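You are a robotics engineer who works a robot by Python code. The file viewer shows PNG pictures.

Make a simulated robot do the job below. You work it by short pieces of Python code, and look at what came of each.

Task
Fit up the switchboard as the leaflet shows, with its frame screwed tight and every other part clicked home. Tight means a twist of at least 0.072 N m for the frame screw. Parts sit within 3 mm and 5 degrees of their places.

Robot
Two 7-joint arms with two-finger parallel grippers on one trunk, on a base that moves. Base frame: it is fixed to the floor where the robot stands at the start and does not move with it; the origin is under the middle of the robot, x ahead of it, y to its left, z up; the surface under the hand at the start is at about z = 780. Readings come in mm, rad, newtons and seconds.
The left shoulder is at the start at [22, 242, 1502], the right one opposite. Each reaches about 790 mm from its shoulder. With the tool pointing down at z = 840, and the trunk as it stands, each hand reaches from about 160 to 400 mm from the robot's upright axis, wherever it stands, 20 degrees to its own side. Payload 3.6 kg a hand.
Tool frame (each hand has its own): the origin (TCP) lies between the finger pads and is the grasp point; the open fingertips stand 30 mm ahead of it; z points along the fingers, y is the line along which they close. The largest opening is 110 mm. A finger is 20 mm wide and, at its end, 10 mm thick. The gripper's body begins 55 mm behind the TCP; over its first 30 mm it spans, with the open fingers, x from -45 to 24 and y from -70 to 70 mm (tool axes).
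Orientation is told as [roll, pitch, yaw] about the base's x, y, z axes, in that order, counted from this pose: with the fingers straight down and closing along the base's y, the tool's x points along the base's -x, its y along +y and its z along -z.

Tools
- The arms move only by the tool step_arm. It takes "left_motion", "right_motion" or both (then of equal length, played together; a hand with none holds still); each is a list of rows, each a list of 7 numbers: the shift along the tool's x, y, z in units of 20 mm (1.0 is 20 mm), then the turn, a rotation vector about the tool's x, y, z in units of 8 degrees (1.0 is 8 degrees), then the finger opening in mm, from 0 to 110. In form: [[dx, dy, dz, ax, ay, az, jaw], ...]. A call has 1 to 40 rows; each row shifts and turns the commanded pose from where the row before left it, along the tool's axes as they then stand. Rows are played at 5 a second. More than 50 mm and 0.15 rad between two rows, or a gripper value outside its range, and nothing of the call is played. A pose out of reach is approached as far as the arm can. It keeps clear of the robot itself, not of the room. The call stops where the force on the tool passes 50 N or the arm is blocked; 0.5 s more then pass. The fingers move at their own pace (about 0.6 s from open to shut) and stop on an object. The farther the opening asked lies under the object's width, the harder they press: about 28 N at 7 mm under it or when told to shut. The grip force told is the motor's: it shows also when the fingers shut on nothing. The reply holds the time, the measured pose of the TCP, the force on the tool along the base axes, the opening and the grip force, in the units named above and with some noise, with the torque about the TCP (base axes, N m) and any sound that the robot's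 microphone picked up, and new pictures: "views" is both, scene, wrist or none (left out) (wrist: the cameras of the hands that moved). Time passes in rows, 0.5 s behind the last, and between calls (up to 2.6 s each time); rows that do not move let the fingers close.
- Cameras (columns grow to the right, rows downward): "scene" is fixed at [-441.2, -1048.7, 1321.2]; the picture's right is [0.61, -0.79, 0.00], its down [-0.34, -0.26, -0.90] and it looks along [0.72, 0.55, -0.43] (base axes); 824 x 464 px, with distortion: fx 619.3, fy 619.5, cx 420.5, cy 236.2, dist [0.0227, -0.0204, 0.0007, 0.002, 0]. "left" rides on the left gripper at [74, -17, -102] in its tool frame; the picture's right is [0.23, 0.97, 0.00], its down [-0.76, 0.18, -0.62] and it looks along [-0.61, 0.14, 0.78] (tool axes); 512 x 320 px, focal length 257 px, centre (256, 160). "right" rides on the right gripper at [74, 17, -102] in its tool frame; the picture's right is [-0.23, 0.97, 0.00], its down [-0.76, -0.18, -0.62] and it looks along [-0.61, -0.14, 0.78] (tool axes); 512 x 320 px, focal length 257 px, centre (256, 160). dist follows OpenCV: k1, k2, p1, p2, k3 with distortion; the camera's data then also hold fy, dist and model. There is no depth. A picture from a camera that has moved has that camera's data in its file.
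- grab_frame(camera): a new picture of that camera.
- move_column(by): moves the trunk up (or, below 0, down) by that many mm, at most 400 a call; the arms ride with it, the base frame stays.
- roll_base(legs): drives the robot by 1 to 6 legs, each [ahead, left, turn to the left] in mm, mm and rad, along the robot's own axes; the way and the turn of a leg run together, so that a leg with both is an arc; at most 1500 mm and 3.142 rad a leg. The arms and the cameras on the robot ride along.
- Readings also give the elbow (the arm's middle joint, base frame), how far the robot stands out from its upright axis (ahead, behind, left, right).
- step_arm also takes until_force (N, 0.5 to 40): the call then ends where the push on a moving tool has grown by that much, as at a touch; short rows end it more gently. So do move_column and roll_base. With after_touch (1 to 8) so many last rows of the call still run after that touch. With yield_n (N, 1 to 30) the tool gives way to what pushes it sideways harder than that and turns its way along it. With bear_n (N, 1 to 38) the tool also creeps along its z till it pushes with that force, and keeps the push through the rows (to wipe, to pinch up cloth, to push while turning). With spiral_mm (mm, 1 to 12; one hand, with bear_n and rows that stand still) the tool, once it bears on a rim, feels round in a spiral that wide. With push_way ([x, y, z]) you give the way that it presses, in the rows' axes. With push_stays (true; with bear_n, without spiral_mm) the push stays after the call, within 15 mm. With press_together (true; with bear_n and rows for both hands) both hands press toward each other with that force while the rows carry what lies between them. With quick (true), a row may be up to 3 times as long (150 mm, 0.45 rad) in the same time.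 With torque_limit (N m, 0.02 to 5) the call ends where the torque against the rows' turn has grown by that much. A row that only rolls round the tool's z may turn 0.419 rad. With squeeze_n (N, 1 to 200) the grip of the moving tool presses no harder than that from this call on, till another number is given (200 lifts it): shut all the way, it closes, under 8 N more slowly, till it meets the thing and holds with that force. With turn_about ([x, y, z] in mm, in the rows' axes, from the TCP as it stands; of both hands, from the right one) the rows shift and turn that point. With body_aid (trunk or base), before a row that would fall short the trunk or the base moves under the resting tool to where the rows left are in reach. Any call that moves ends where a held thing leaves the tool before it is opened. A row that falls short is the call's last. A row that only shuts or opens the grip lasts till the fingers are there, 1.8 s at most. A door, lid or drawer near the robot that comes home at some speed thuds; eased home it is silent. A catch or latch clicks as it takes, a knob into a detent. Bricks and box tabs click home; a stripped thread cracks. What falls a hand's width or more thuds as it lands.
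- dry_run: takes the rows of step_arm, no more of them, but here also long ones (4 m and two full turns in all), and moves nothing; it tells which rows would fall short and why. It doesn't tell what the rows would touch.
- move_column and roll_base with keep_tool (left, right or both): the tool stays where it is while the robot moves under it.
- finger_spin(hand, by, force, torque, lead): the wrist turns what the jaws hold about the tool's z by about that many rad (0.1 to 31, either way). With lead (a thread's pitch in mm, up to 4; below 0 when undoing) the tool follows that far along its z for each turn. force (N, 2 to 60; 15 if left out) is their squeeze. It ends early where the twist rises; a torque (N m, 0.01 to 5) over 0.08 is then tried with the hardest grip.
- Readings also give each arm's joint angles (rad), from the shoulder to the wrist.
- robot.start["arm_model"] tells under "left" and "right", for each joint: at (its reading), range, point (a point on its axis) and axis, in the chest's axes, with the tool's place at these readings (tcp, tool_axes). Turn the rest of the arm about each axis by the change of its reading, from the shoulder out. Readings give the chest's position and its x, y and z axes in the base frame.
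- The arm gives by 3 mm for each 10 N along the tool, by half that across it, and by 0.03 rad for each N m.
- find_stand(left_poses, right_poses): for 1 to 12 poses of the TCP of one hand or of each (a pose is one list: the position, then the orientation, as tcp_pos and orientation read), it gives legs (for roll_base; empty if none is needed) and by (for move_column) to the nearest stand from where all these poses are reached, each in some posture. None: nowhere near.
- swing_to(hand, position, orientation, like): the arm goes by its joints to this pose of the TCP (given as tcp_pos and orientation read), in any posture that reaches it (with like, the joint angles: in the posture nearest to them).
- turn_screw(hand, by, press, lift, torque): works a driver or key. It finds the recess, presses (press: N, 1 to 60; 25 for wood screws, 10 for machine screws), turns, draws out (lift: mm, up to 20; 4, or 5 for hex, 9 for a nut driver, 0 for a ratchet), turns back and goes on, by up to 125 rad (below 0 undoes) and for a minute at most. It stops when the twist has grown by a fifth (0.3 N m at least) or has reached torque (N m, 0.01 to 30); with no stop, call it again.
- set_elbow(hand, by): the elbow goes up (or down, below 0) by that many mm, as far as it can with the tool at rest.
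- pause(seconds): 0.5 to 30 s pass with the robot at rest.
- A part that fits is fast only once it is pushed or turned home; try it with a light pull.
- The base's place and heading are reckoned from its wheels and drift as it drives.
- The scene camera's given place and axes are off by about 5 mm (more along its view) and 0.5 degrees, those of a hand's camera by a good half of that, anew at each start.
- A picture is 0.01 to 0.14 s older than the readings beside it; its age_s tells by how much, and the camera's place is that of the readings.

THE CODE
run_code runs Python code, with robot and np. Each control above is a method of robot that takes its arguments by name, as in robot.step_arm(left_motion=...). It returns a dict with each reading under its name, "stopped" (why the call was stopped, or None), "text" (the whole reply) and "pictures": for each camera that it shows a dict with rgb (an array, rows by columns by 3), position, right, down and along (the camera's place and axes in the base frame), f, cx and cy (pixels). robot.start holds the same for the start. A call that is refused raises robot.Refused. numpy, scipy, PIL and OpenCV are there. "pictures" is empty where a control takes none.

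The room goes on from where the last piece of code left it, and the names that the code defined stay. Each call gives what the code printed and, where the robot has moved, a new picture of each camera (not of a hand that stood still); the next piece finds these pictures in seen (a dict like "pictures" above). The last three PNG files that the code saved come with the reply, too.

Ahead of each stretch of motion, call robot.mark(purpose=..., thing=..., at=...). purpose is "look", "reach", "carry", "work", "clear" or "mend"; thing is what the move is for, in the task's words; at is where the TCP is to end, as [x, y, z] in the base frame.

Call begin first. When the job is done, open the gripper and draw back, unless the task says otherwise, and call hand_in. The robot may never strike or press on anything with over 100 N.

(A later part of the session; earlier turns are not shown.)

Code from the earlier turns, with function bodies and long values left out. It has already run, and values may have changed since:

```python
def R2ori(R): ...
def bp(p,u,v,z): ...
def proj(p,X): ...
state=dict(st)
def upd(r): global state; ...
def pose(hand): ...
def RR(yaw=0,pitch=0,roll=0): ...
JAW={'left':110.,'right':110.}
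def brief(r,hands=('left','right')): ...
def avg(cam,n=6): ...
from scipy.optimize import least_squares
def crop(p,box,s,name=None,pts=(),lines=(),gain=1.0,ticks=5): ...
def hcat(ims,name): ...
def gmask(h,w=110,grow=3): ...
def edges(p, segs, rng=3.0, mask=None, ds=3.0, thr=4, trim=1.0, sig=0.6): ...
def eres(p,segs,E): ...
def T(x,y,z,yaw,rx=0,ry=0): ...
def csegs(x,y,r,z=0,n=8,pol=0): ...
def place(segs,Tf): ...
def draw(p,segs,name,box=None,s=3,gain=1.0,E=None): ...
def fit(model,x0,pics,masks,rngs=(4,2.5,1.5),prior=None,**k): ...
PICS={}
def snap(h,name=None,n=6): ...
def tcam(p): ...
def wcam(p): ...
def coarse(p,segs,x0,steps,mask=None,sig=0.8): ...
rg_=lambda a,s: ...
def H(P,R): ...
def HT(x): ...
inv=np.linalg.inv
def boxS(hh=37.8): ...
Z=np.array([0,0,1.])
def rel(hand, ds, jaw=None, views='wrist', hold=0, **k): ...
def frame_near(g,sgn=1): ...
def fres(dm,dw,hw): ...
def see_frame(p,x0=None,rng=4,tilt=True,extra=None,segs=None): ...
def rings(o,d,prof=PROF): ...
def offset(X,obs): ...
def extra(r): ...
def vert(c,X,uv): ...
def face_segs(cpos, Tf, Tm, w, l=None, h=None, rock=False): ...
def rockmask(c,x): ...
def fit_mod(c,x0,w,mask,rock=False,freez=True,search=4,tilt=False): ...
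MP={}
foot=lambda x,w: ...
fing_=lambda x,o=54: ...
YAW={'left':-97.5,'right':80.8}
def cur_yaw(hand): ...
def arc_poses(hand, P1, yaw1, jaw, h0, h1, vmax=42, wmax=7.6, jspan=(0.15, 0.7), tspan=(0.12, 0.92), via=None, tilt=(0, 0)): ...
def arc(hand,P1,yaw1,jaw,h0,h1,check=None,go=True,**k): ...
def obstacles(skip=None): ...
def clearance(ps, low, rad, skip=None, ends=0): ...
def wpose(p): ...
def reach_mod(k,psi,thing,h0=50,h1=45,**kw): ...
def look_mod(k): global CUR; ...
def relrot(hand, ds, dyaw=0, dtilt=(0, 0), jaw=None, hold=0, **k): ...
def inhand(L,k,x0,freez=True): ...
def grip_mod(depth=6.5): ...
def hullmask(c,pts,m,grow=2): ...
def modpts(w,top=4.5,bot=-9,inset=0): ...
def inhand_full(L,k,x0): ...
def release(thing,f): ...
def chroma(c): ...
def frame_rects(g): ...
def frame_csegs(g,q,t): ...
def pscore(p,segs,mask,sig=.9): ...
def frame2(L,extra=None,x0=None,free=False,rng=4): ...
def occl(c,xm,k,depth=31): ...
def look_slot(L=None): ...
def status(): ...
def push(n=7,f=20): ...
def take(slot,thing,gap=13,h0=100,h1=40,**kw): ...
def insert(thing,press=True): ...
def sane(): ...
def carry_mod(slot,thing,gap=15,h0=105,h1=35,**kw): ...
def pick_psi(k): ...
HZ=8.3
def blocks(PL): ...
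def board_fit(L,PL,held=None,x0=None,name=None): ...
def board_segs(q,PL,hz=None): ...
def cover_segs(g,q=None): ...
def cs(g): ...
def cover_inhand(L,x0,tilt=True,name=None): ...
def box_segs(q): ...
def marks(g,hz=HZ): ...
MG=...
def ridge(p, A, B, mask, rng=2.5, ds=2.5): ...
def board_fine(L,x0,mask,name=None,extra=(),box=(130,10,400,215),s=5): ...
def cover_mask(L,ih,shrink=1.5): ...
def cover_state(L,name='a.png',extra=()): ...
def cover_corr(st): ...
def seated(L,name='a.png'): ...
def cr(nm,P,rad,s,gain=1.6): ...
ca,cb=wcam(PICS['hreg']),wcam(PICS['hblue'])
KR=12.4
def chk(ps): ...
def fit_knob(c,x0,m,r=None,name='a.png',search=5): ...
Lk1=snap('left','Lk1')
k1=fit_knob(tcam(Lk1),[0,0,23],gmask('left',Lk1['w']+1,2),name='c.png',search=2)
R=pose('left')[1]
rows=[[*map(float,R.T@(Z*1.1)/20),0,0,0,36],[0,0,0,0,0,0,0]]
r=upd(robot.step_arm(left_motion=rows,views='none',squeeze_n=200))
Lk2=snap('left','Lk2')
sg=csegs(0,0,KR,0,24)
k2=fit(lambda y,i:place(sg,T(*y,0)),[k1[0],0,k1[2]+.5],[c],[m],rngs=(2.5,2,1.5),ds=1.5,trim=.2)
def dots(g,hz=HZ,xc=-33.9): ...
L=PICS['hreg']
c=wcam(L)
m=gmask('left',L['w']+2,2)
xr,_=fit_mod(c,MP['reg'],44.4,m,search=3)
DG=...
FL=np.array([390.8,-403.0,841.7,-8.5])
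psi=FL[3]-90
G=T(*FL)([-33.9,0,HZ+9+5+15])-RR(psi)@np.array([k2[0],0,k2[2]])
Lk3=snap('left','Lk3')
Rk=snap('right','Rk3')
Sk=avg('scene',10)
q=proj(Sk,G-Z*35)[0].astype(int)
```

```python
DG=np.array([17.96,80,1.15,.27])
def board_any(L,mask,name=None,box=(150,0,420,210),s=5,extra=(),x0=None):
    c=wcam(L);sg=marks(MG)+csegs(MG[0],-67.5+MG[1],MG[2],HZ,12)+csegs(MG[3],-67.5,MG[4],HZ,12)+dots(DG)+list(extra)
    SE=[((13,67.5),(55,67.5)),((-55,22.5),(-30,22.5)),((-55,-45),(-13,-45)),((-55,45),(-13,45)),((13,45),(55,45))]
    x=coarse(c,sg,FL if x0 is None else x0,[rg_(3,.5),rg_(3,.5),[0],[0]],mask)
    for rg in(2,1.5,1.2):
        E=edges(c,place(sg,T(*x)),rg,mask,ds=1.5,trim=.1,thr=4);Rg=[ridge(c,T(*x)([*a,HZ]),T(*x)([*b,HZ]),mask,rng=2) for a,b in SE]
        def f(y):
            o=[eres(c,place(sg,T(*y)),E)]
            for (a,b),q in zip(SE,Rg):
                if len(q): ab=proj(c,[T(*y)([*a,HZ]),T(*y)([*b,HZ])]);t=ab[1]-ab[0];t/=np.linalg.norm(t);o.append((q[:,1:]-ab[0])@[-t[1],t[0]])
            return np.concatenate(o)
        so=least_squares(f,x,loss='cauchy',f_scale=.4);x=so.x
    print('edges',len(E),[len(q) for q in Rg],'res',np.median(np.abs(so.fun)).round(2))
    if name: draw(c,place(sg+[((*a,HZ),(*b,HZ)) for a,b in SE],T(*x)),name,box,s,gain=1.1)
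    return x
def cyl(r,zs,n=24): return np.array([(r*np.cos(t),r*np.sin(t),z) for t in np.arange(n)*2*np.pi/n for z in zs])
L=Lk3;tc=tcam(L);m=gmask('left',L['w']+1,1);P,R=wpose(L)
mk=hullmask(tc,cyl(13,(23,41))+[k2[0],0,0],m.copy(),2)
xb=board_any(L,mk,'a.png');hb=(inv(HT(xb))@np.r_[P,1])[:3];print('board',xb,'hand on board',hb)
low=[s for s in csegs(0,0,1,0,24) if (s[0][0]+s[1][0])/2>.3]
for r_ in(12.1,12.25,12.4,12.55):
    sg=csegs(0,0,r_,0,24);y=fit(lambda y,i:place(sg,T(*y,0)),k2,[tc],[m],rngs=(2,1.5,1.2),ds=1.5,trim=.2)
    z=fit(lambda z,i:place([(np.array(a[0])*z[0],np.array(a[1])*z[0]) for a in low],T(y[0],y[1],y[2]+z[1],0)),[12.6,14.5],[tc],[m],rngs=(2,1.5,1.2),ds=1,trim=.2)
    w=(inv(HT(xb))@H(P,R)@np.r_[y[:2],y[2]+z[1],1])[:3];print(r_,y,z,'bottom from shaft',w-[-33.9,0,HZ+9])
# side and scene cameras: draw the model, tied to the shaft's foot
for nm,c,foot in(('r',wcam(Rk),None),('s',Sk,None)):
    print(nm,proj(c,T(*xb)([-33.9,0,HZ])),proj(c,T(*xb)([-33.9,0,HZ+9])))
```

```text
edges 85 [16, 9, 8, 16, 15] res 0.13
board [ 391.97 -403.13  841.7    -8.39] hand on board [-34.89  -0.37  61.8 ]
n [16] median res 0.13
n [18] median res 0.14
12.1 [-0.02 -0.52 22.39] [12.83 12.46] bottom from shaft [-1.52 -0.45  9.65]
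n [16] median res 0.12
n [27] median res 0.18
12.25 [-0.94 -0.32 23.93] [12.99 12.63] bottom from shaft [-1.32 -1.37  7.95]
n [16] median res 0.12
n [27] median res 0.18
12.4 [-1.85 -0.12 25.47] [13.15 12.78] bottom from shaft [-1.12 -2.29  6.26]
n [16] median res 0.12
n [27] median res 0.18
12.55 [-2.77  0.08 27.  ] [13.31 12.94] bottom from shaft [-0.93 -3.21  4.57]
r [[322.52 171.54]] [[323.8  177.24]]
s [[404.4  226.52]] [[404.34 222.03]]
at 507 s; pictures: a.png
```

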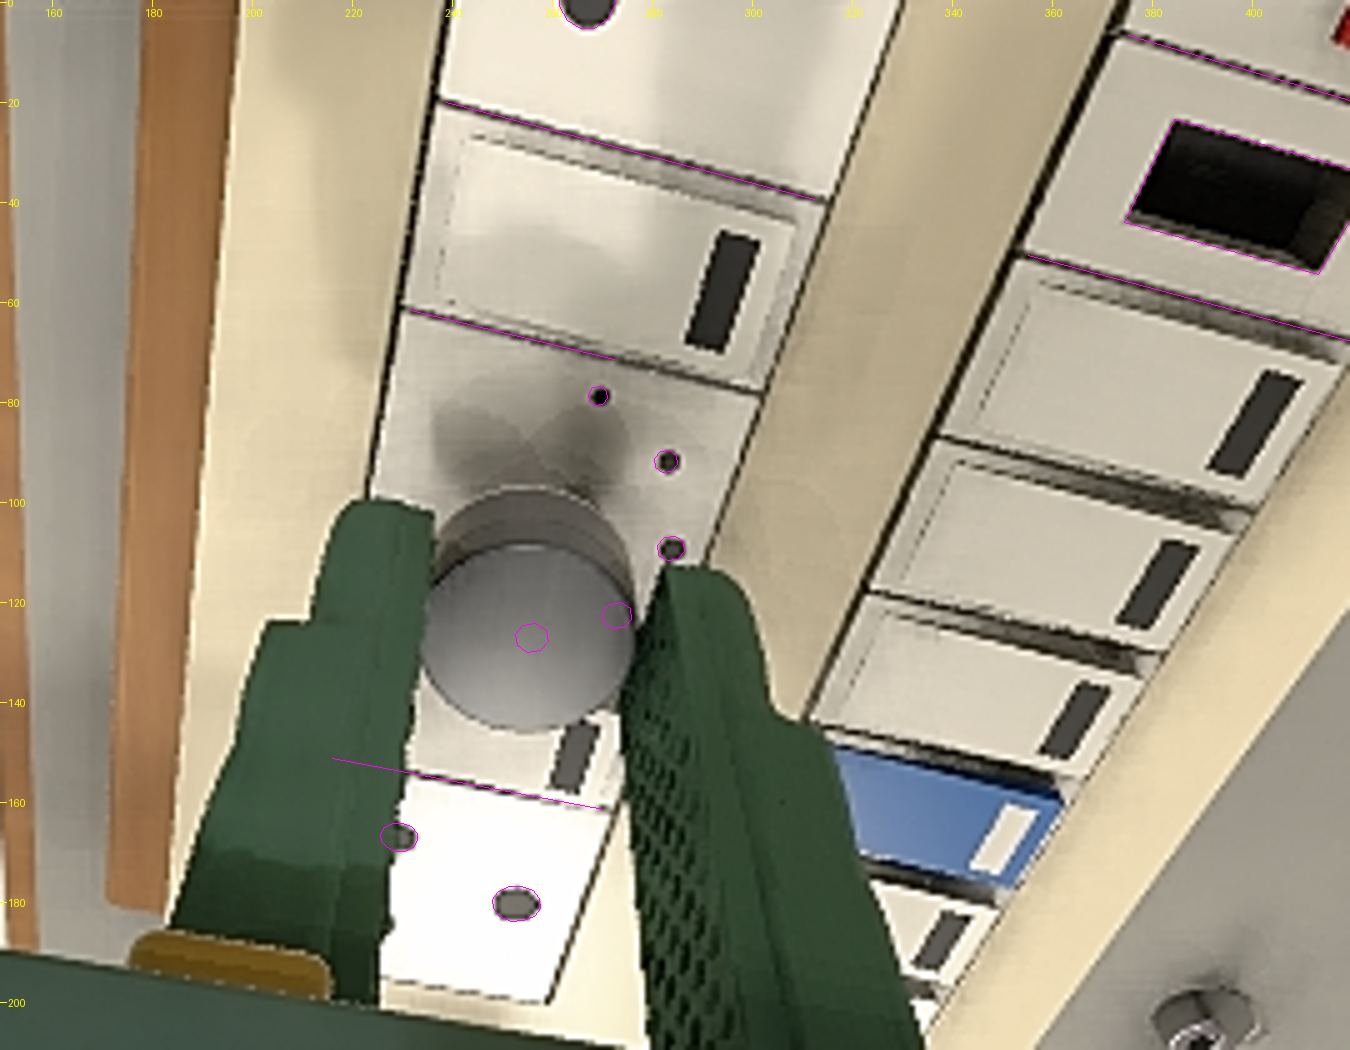

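```python
g=Sk['rgb'].astype(float).mean(2);np.set_printoptions(linewidth=200)
print('scene rows, columns 391..411')
for v in range(221,237): print(v,g[v,391:412].round().astype(int))
dep=(T(*xb)([-33.9,0,25])-Sk['position'])@Sk['along'];print('px per mm',619.3/dep)
print(proj(Sk,T(*xb)(np.array([[-33.9,0,HZ+4],[-33.9,0,28],[-32.9,0,28],[-33.9,1,28]]))))
cR=wcam(Rk);ims=[]
Hb=HT(xb);Ht=H(P,R)
for r_,y,z in((12.1,[-0.02,-.3,22.39],[12.83,12.46]),(12.4,[-1.85,-.1,25.47],[13.15,12.78])):
    sg=csegs(y[0],y[1],r_,y[2],24)+csegs(y[0],y[1],z[0],y[2]+z[1],24)
    for s in(-1,1):
        q=[(-10,s*12.4,30),(-10,s*22.4,30),(-10,s*22.4,10),(-10,s*12.4,10)];sg+=[(q[i],q[(i+1)%4]) for i in range(4)]
    sg=[((Ht@np.r_[a[0],1])[:3],(Ht@np.r_[a[1],1])[:3]) for a in sg]+place(csegs(-33.9,0,3,HZ,12),T(*xb))
    ims.append(draw(cR,sg,None,(305,162,353,200),15,gain=1.2))
hcat(ims,'a.png')
```

```text
scene rows, columns 391..411
221 [50 50 48 67 79 75 75 77 77 78 77 76 73 72 71 76 68 36 11 68 67]
222 [50 50 49 67 80 75 74 77 77 77 77 77 72 71 71 72 76 67 16 55 82]
223 [ 50  49  49  69  80  75  75  76  79  79  79  80  77  77  82  93  93 145 158 141 149]
224 [ 51  51  51  69  80  76  76  77  80  88  95  98 102 109  96  93  88  97  93 128 147]
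225 [ 47  49  52  70  82  76  77  74  68  78  87  91  93  94  93  97  95 127 141  99 109]
226 [ 35  40  45  67  81  78  78  76  78  85  91  96  98 101  99  97  92 124 152 147 145]
227 [154 106  54  56  78  78  74  69  76  82  87  91  93  95  92  91  88 122 154 148 148]
228 [176 177 174  75  53  57  57  56  81  86  89  90  93  94  92  87  82 121 154 148 146]
229 [173 156 145  84  55  49  57  66  82  86  88  91  92  91  86  79  88 139 149 144 144]
230 [134  86  75  85 114  77  58  63  76  84  88  87  82  74  97 110 139 155 149 145 145]
231 [113 105 115 142 142  91  93  97  86  46  36  69 122 131 150 165 175 169 162 150 143]
232 [129 125 137 134 128 106 111 110 102  64  49  83 147 146 150 157 150  52  71 162 150]
233 [149 138 139 132 124 121 106 104 102  64  52  89 149 154 154 160 166 165 171 168 162]
234 [155 142 143 137 126 124 108 104 101  62  60  86 148 151 150 157 159 158 170 158 132]
235 [157 144 144 138 132 128 116 112 108  65  64  98 148 153 151 153 154 154 168 147 108]
236 [159 150 142 137 133 128 122 118 117 124 137 144 153 152 151 152 156 157 168 170 166]
px per mm 0.5501321874272168
[[404.37 224.53]
 [404.28 216.65]
 [404.68 216.5 ]
 [403.9  216.49]]
at 507 s; pictures: a.png
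```

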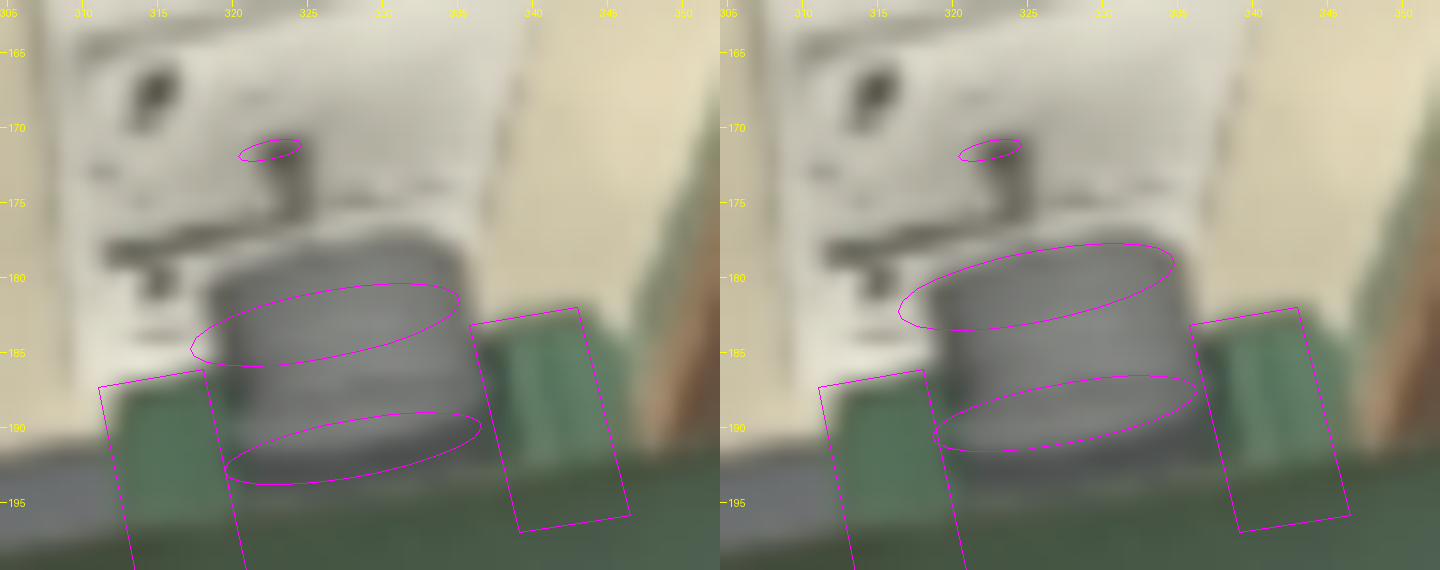

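```python
XF=np.array([np.cos(np.radians(FL[3])),np.sin(np.radians(FL[3])),0]);YF=np.cross(Z,XF)
d=XF*1.05+YF*2.0
robot.mark(purpose='work',thing='knob',at=[float(v) for v in pose('left')[0]+d-Z*14])
r=rel('left',[d-Z*1.5,-Z*3,-Z*2.5,-Z*2.5,-Z*2.5],until_force=5,views='none')
def knob_status():
    L=snap('left');tc=tcam(L);m=gmask('left',L['w']+1,1);P,R=wpose(L)
    y=fit(lambda y,i:place(csegs(0,0,12.4,0,24),T(*y,0)),[-1.8,0,25.3],[tc],[m],rngs=(2.5,1.5,1.2),ds=1.5,trim=.2)
    xb=board_any(L,hullmask(tc,cyl(13,(y[2]-1,y[2]+15))+[y[0],0,0],m.copy(),2),'a.png');hb=(inv(HT(xb))@np.r_[P,1])[:3]
    print('knob in hand',y,'hand on board',hb,'knob top from face centre',(inv(HT(xb))@H(P,R)@np.r_[y,1])[:3]-[-33.9,0,HZ])
    hcat([crop(snap('right'),(295,150,355,205),12,gain=1.2),crop(avg('scene',8),(375,195,430,250),12,gain=1.2)],'b.png')
knob_status()
```

```text
left pos [357.3, -395.7, 891.3] ori [  0.06  -0.06 -98.49] F [0.4, -1.7, 0.7] T [-0.06, -0.01, 0.03] w 24.8 g 28.5
t 508.5 stopped None ["left joints allow a turn about the tool's z of: [4.189, -2.094]"]
n [16] median res 0.15
edges 90 [16, 10, 8, 16, 14] res 0.13
knob in hand [-1.88 -0.14 25.81] hand on board [-33.92   1.86  49.73] knob top from face centre [-0.16 -0.09 15.62]
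at 509 s; pictures: scene, left, a.png, b.png
```

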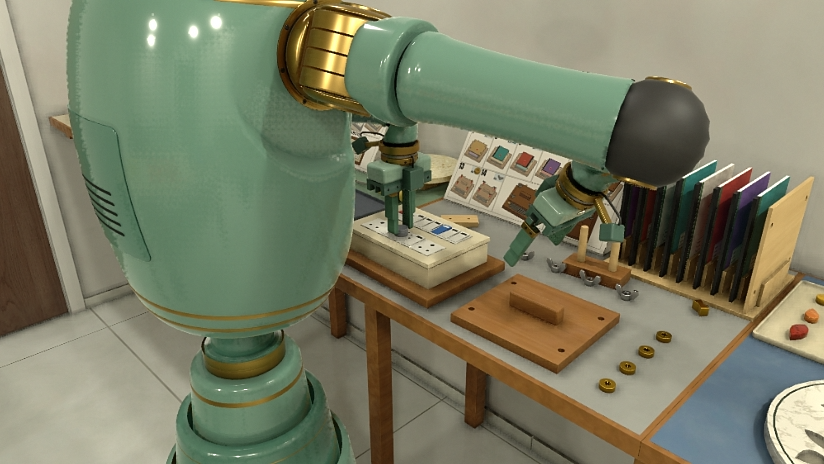

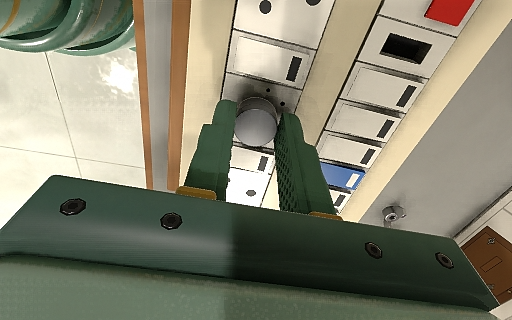

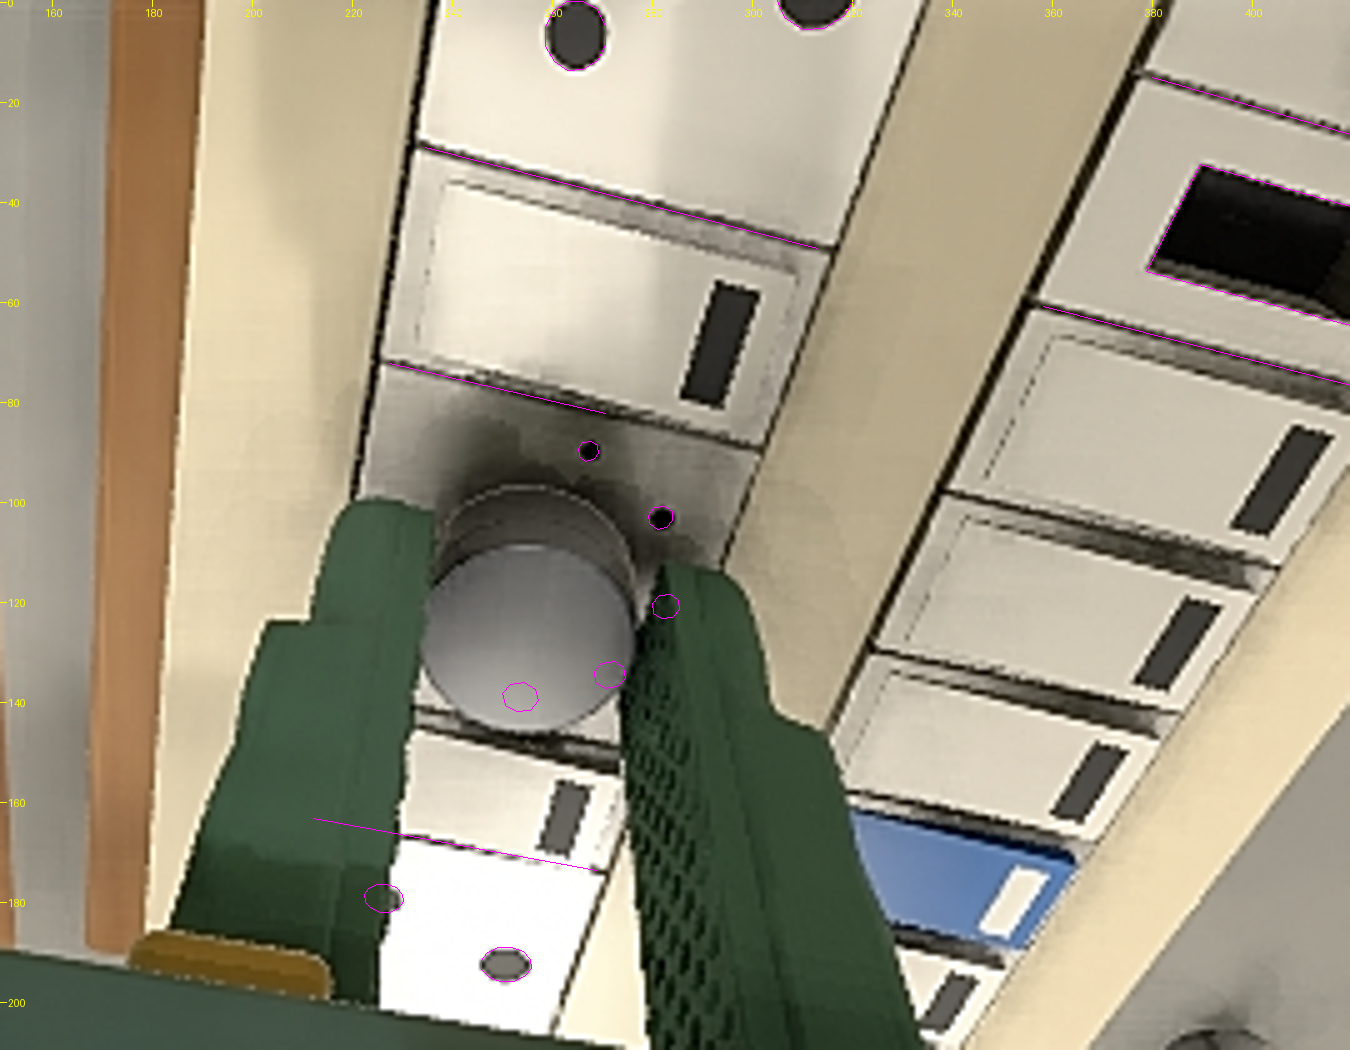

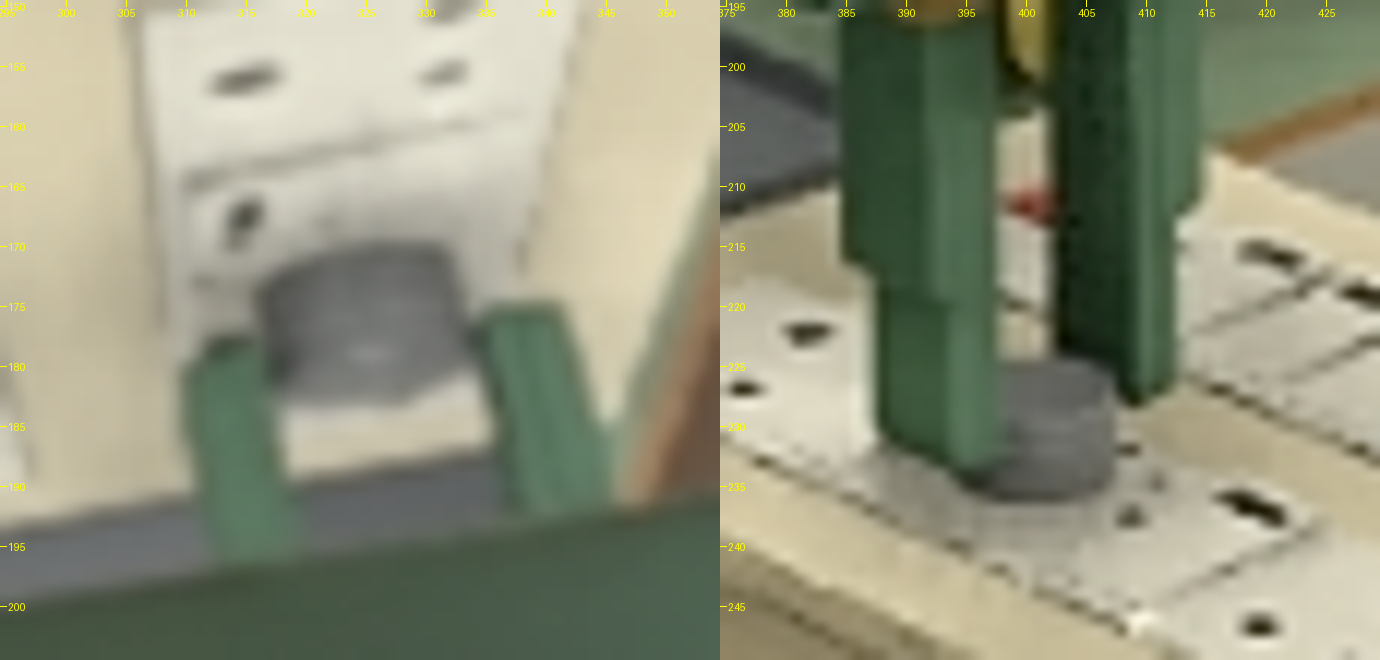

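```python
r=rel('left',[-Z*1.5]*6,until_force=20,views='none');ksnap='snap' in r['text'] or 'click' in r['text'];kf=r['left_ft_force'][2];knob_status()
```

```text
left pos [357.1, -397.4, 888.8] ori [  0.17  -0.06 -98.49] F [1.2, 1.0, 17.3] T [0.02, 0.0, 0.03] w 24.8 g 27.9
t 509.9 stopped None ["left joints allow a turn about the tool's z of: [4.014, -2.094]", 'heard: snap']
n [16] median res 0.21
edges 88 [16, 10, 8, 16, 13] res 0.12
knob in hand [-1.34 -0.16 24.7 ] hand on board [-33.79   1.45  47.56] knob top from face centre [ 0.03  0.07 14.57]
at 510 s; pictures: scene, a.png, b.png
```

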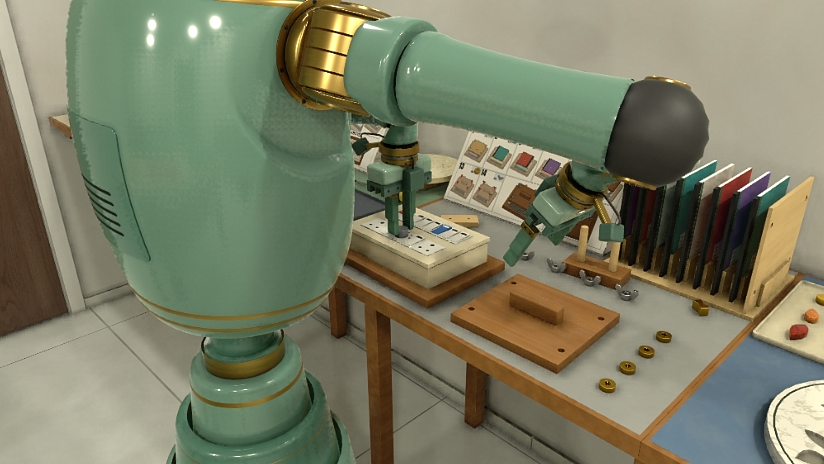

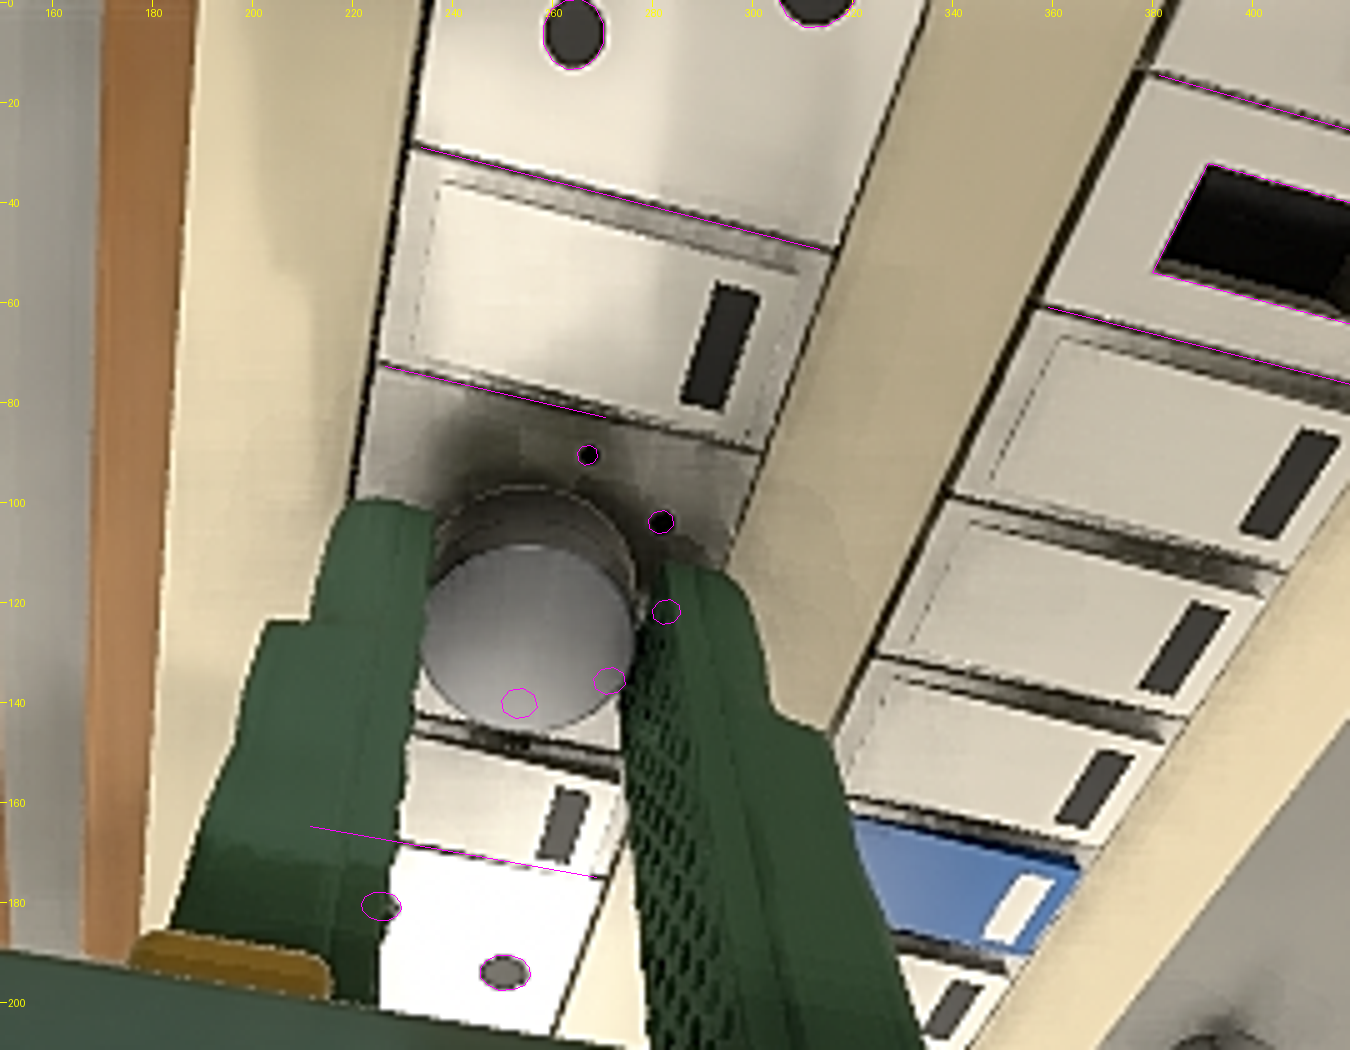

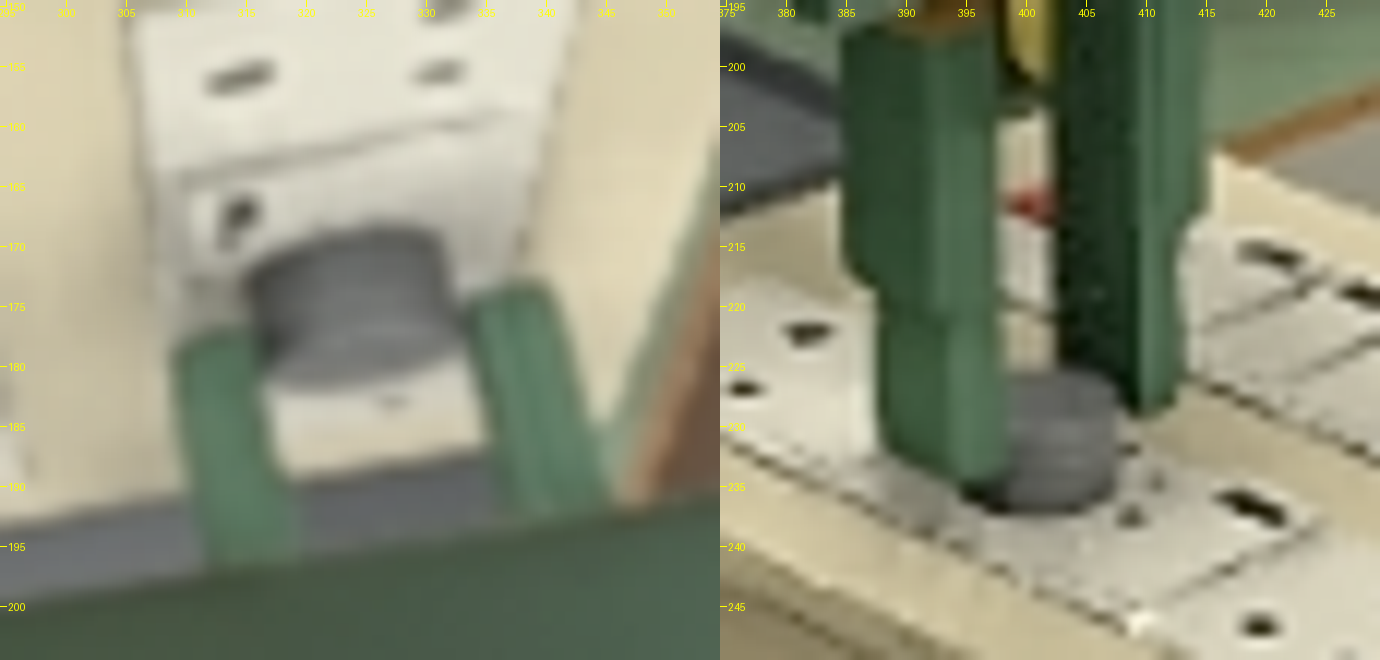

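```python
assert ksnap
P,R=pose('left');robot.mark(purpose='clear',thing='knob',at=[float(v) for v in P+Z*30])
r=upd(robot.step_arm(left_motion=[[0,0,-max(0,kf*.33-.5)/20,0,0,0,0],[0,0,0,0,0,0,0],[0,0,0,0,0,0,38],[0,0,0,0,0,0,38]],views='none'));JAW['left']=38;brief(r,('left',));assert r['left_grip_width']>35
FU=np.array([341.8,-127.3,800.,64.2]);YAW['left']=np.degrees(state['left_orientation'][2])
robot.mark(purpose='reach',thing='fuse carrier',at=[341.8,-127.3,825.])
def chk2(ps):
    print([np.round(p[0]).tolist() for p in ps])
    for p in ps[2:]:
        b=(inv(HT(FL))@np.r_[p[0],1])[:3]
        if b[1]<114+32: assert b[2]-30>(27 if b[1]<45 else 17),b
arc('left',[FU[0],FU[1],841],FU[3]-90,38,45,62,check=chk2,via=[(385,-240,905)],tspan=(.25,.92))
Lf=snap('left','Lf');crop(wcam(Lf),(195,60,315,160),10,'a.png',gain=1.9)
```

```text
left pos [357.9, -396.2, 887.3] ori [  0.    -0.06 -98.49] F [0.5, -0.7, -0.8] T [0.0, 0.0, 0.0] w 37.8 g 0.1
t 511.0 stopped None ["left joints allow a turn about the tool's z of: [4.189, -2.094]"]
[[358.0, -395.0, 899.0], [360.0, -377.0, 911.0], [362.0, -340.0, 914.0], [362.0, -303.0, 913.0], [362.0, -274.0, 910.0], [360.0, -249.0, 907.0], [359.0, -226.0, 904.0], [356.0, -204.0, 900.0], [354.0, -185.0, 896.0], [351.0, -166.0, 890.0], [348.0, -150.0, 883.0], [344.0, -135.0, 872.0], [342.0, -128.0, 853.0], [342.0, -127.0, 841.0]]
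left pos [341.3, -125.6, 841.5] ori [  0.     0.06 -25.84] F [-1.0, 0.2, 0.6] T [0.02, 0.01, 0.01] w 37.8 g 0.1
t 514.2 stopped None ["left joints allow a turn about the tool's z of: [4.538, -1.396]"]
elbow [303.5, 152.3, 1099.4] q [0.845, 1.164, -1.475, 2.45, 1.333, -1.682, 1.571]
at 514 s; pictures: scene, left, a.png
```

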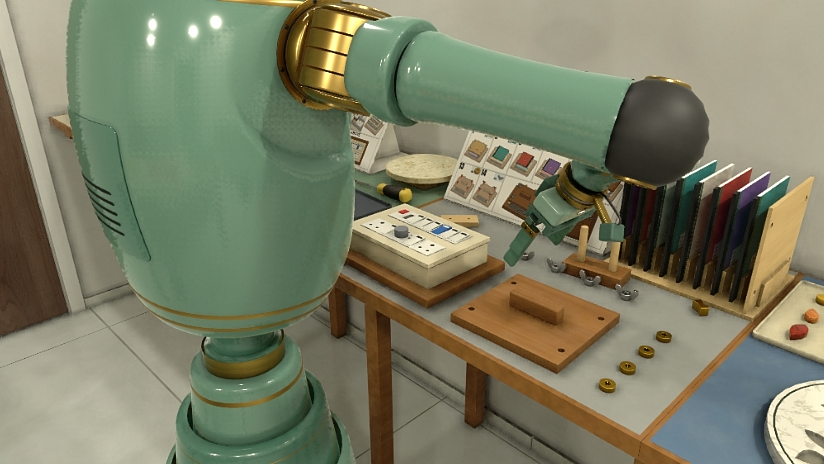

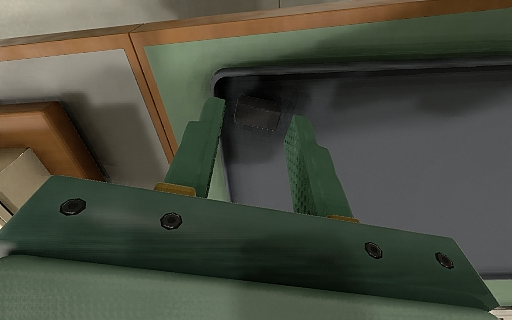

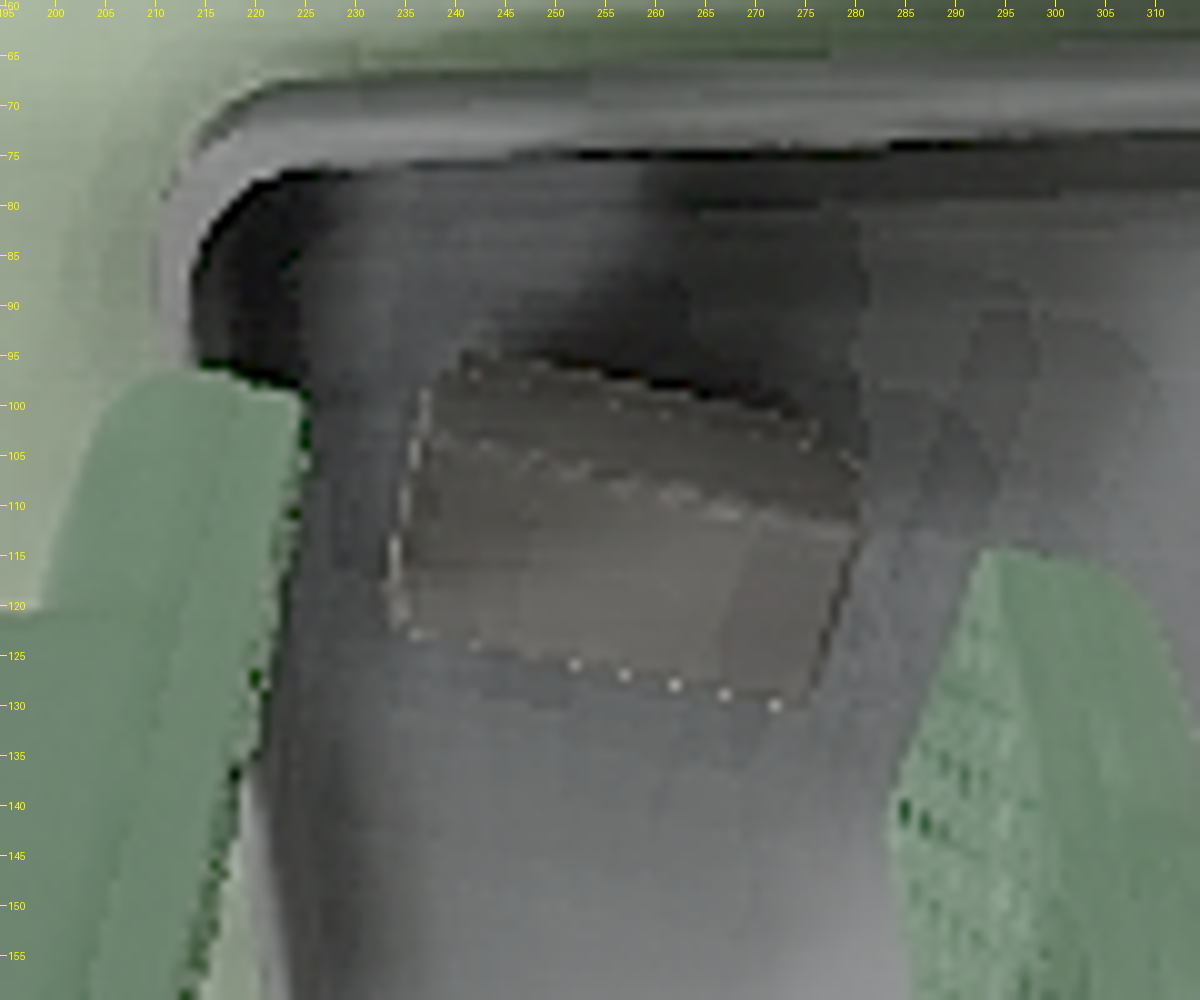

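```python
def fuse_segs(q,g,plug=True):
    l,w,h,pl,pw,H_=g;s=face_segs(q,None,np.eye(4),w,l,h)
    if plug:
        a,b=pl/2,pw/2;cc=[(a,b),(-a,b),(-a,-b),(a,-b)];vis=[q[1]>b,q[0]<-a,q[1]<-b,q[0]>a]
        for i in range(4):
            if vis[i]:
                # only where the plug's foot shows past the head
                k=1 if i%2==0 else 0;e=(b if k else a);E=(w/2 if k else l/2);qq=abs(q[k])
                if (qq-e)/(q[2]+H_)<(qq-E)/(q[2]+h): s.append(((*cc[i],-H_),(*cc[(i+1)%4],-H_),0))
    return s
cf=wcam(Lf);pf=np.array([(236.5,102.8),(280.5,112.5),(275,130.7),(233.5,122.3)])
for z in(797,799,801,803):
    A=np.array([bp(cf,*p,z)[:2] for p in pf]);print(z,A.mean(0).round(1),np.linalg.norm(A-np.roll(A,1,0),axis=1).round(1),np.degrees(np.arctan2(*(A[1]-A[0]+A[2]-A[3])[::-1])).round(1))
xs=[np.array([339.4,-131,800,64.4]),np.array([341.1,-129.7,800,62.7])];cams=[ca,cb];qs=[(inv(HT(x))@np.r_[c['position'],1])[:3] for x,c in zip(xs,cams)]
g0=[27.5,13.2,8,24,10,17];S_=[fuse_segs(q,g0) for q in qs];print([len(s) for s in S_])
y=fit(lambda y,i:place(fuse_segs(qs[i],[27.5,y[8],y[9],23.8,9.9,y[10]]),T(*y[4*i:4*i+4])),[*xs[0],*xs[1],13.2,8,17],cams,[None,None],rngs=(2.5,1.5,1.2),ds=1.2,thr=2);print(y)
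FUG=[27.5,y[8],y[9],23.8,9.9,y[10]]
hcat([draw(ca,place(fuse_segs(qs[0],FUG),T(*y[:4])),None,(72,10,148,75),9,gain=2),draw(cb,place(fuse_segs(qs[1],FUG),T(*y[4:8])),None,(432,75,508,135),9,gain=2)],'a.png')
```

```text
797 [ 346.3 -126.2] [14.  28.3 13.7 27.9] 64.1
799 [ 345.3 -125.9] [13.8 27.9 13.5 27.6] 64.1
801 [ 344.2 -125.7] [13.6 27.5 13.4 27.2] 64.1
803 [ 343.1 -125.4] [13.4 27.1 13.2 26.8] 64.1
[8, 10]
n [85, 126] median res 0.18
[ 339.52 -130.43  801.02   65.1   341.84 -129.22  800.9    63.72   12.79   10.8    18.21]
at 514 s; pictures: a.png
```

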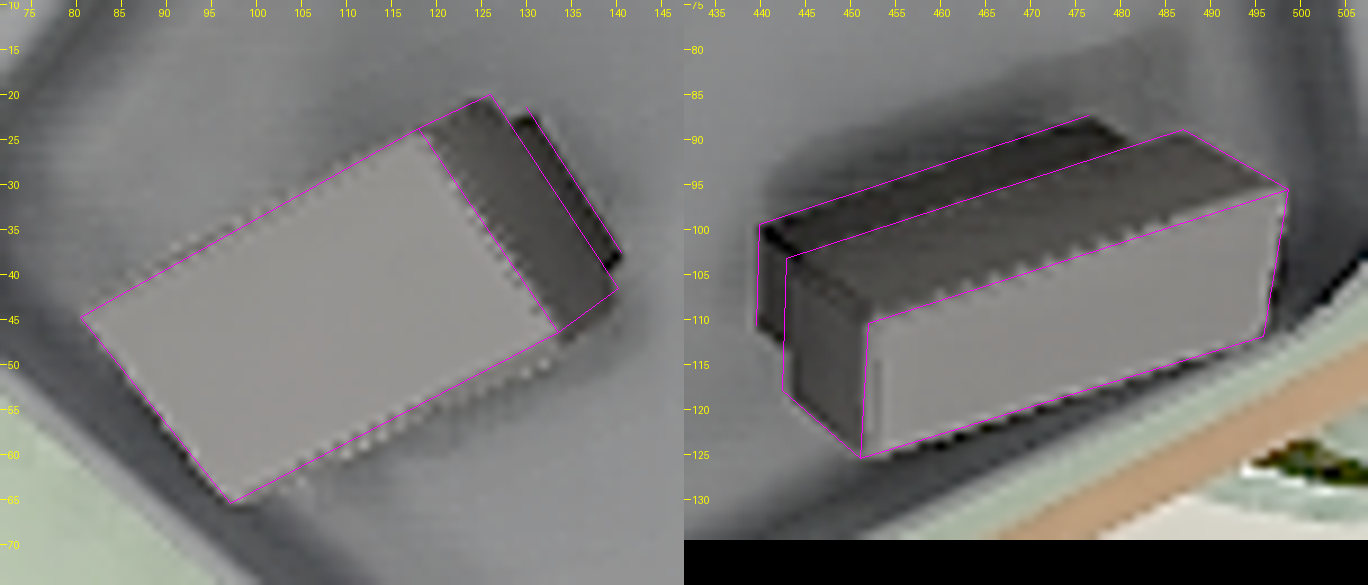

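```python
P,R=wpose(Lf);A=np.array([bp(cf,*p,801.3) for p in pf]);d=A.mean(0)-P;dz=d[2]+30-6.3;d[2]=0;dy=64.1-90-np.degrees(R2ori(R)[2]);print(d,dz,dy)
r=relrot('left',[d+Z*dz*.25,Z*dz*.3,Z*dz*.27,Z*dz*.18],dy,jaw=36,until_force=3);assert not r['stopped']
r=rel('left',[Z*0],jaw=0,squeeze_n=200,views='none');assert 25<r['left_grip_width']<29
Lf2=snap('left','Lf2',n=10);tc=tcam(Lf2)
FUG=[r['left_grip_width']+.55,13.3,10,23.8,9.9,18]
x0=np.array([0,0,23.7,90,180,0.]);q=(inv(HT(x0))@np.r_[tc['position'],1])[:3]
draw(tc,place(fuse_segs(q,FUG),T(*x0)),'a.png',(205,80,305,160),12,gain=2);crop(tc,(205,80,305,160),12,'b.png',gain=2)
```

```text
[ 2.73 -0.03  0.  ] -16.500000000000046 0.008037243784773551
left pos [344.5, -128.4, 824.7] ori [  0.06   0.17 -26.07] F [0.4, 0.3, -0.5] T [0.0, 0.0, -0.03] w 35.9 g 0.0
t 515.6 stopped None ["left joints allow a turn about the tool's z of: [4.538, -1.396]"]
left pos [345.6, -126.9, 825.2] ori [  0.06   0.17 -26.07] F [0.9, -0.3, 0.0] T [0.05, 0.0, 0.0] w 26.8 g 27.8
t 516.2 stopped None ["left joints allow a turn about the tool's z of: [4.538, -1.396]"]
at 516 s; pictures: scene, left, a.png, b.png
```

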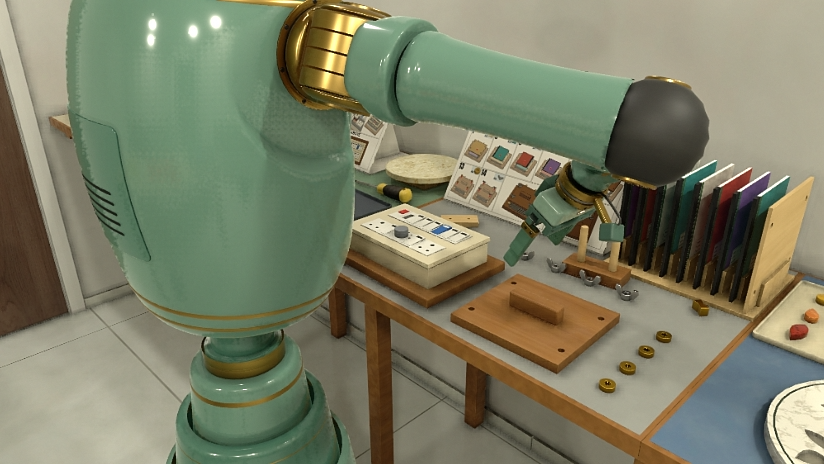

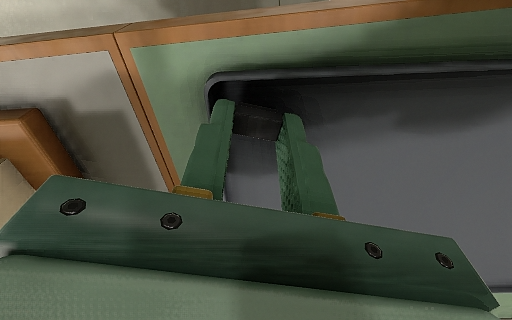

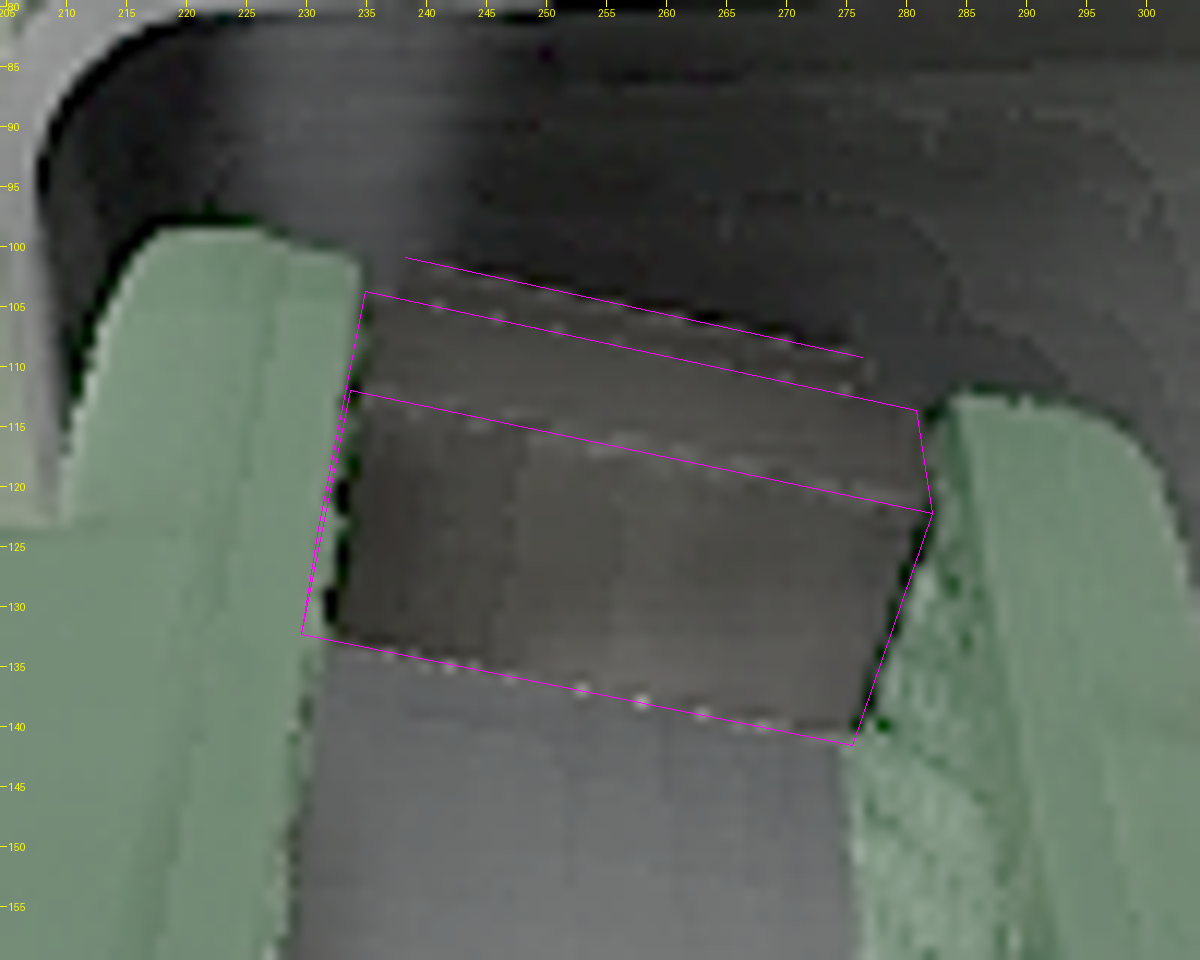

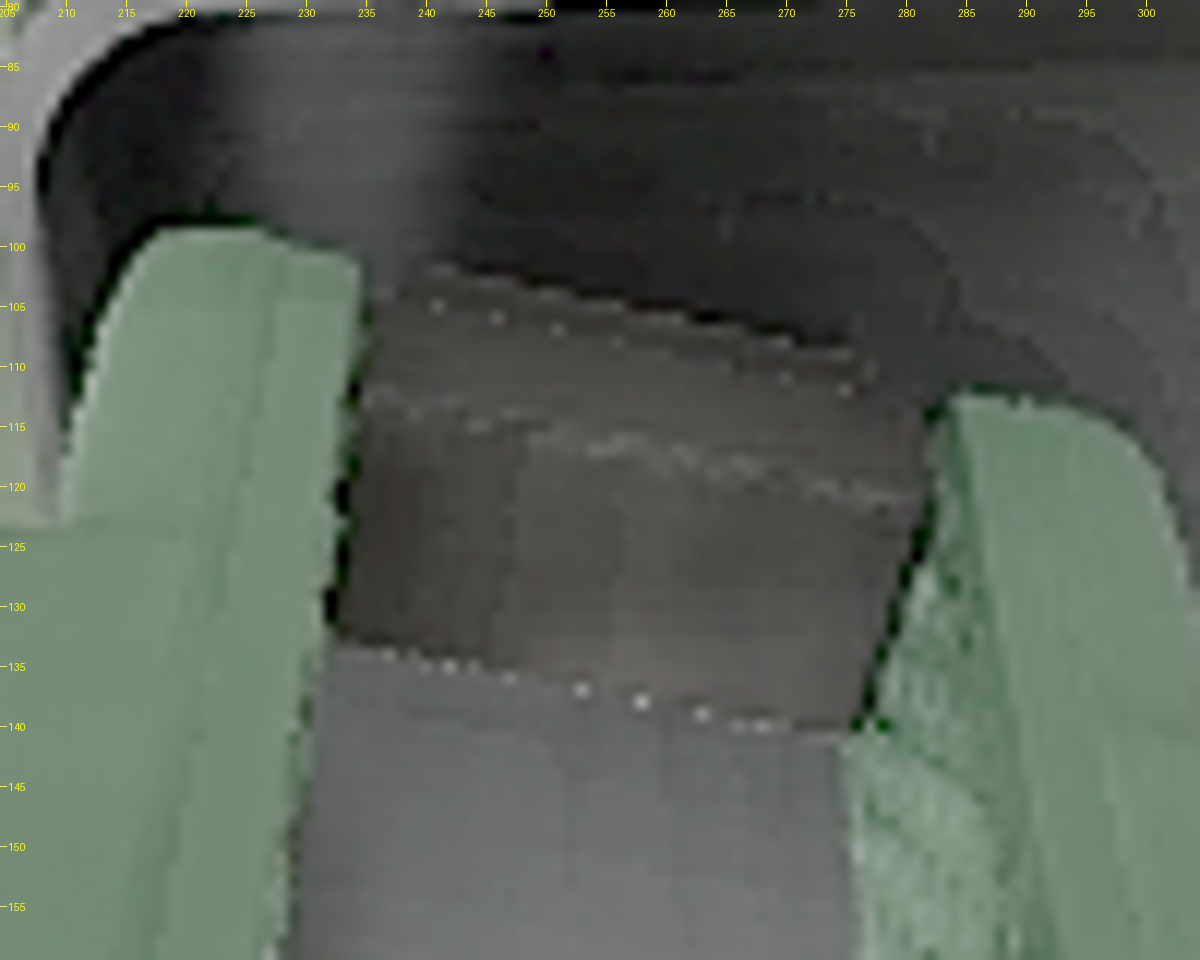

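```python
IF=x0.copy();psi=FL[3]-90;SL=np.array([MG[6],MG[8],HZ])
G=T(*FL)(SL)+Z*(7+41.7);print(G)
robot.mark(purpose='carry',thing='fuse carrier',at=[float(v) for v in G-Z*15])
def chk3(ps):
    print([np.round(p[0]).tolist() for p in ps])
    for p in ps[:-1]:
        b=(inv(HT(FL))@np.r_[p[0],1])[:3]
        if b[1]<114+25: assert b[2]-41.7>15,b
arc('left',G,psi,0,70,45,check=chk3,via=[(400,-200,935)],tspan=(.15,.85))
Lf3=snap('left','Lf3');Rf=snap('right','Rf3');Sf=avg('scene',10)
crop(wcam(Lf3),(190,50,330,170),9,'a.png',gain=1.4)
hcat([crop(Rf,(250,165,310,215),12,gain=1.2),crop(Sf,(385,180,440,235),12,gain=1.2)],'b.png')
```

```text
[ 432.94 -352.46  898.7 ]
[[346.0, -127.0, 837.0], [348.0, -131.0, 858.0], [358.0, -148.0, 883.0], [367.0, -166.0, 895.0], [375.0, -185.0, 904.0], [383.0, -204.0, 911.0], [391.0, -223.0, 917.0], [399.0, -244.0, 922.0], [406.0, -265.0, 925.0], [414.0, -286.0, 927.0], [421.0, -310.0, 928.0], [429.0, -336.0, 923.0], [433.0, -351.0, 910.0], [433.0, -352.0, 899.0]]
left pos [432.9, -354.1, 897.5] ori [  0.29   0.   -98.32] F [-0.4, 0.2, 0.4] T [0.0, 0.0, 0.0] w 26.8 g 28.1
t 519.6 stopped None ["left joints allow a turn about the tool's z of: [3.84, -2.443]"]
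elbow [425.4, -65.2, 1061.4] q [1.155, 0.365, -1.386, 1.923, 1.817, -2.128, 0.668]
at 520 s; pictures: scene, left, a.png, b.png
```

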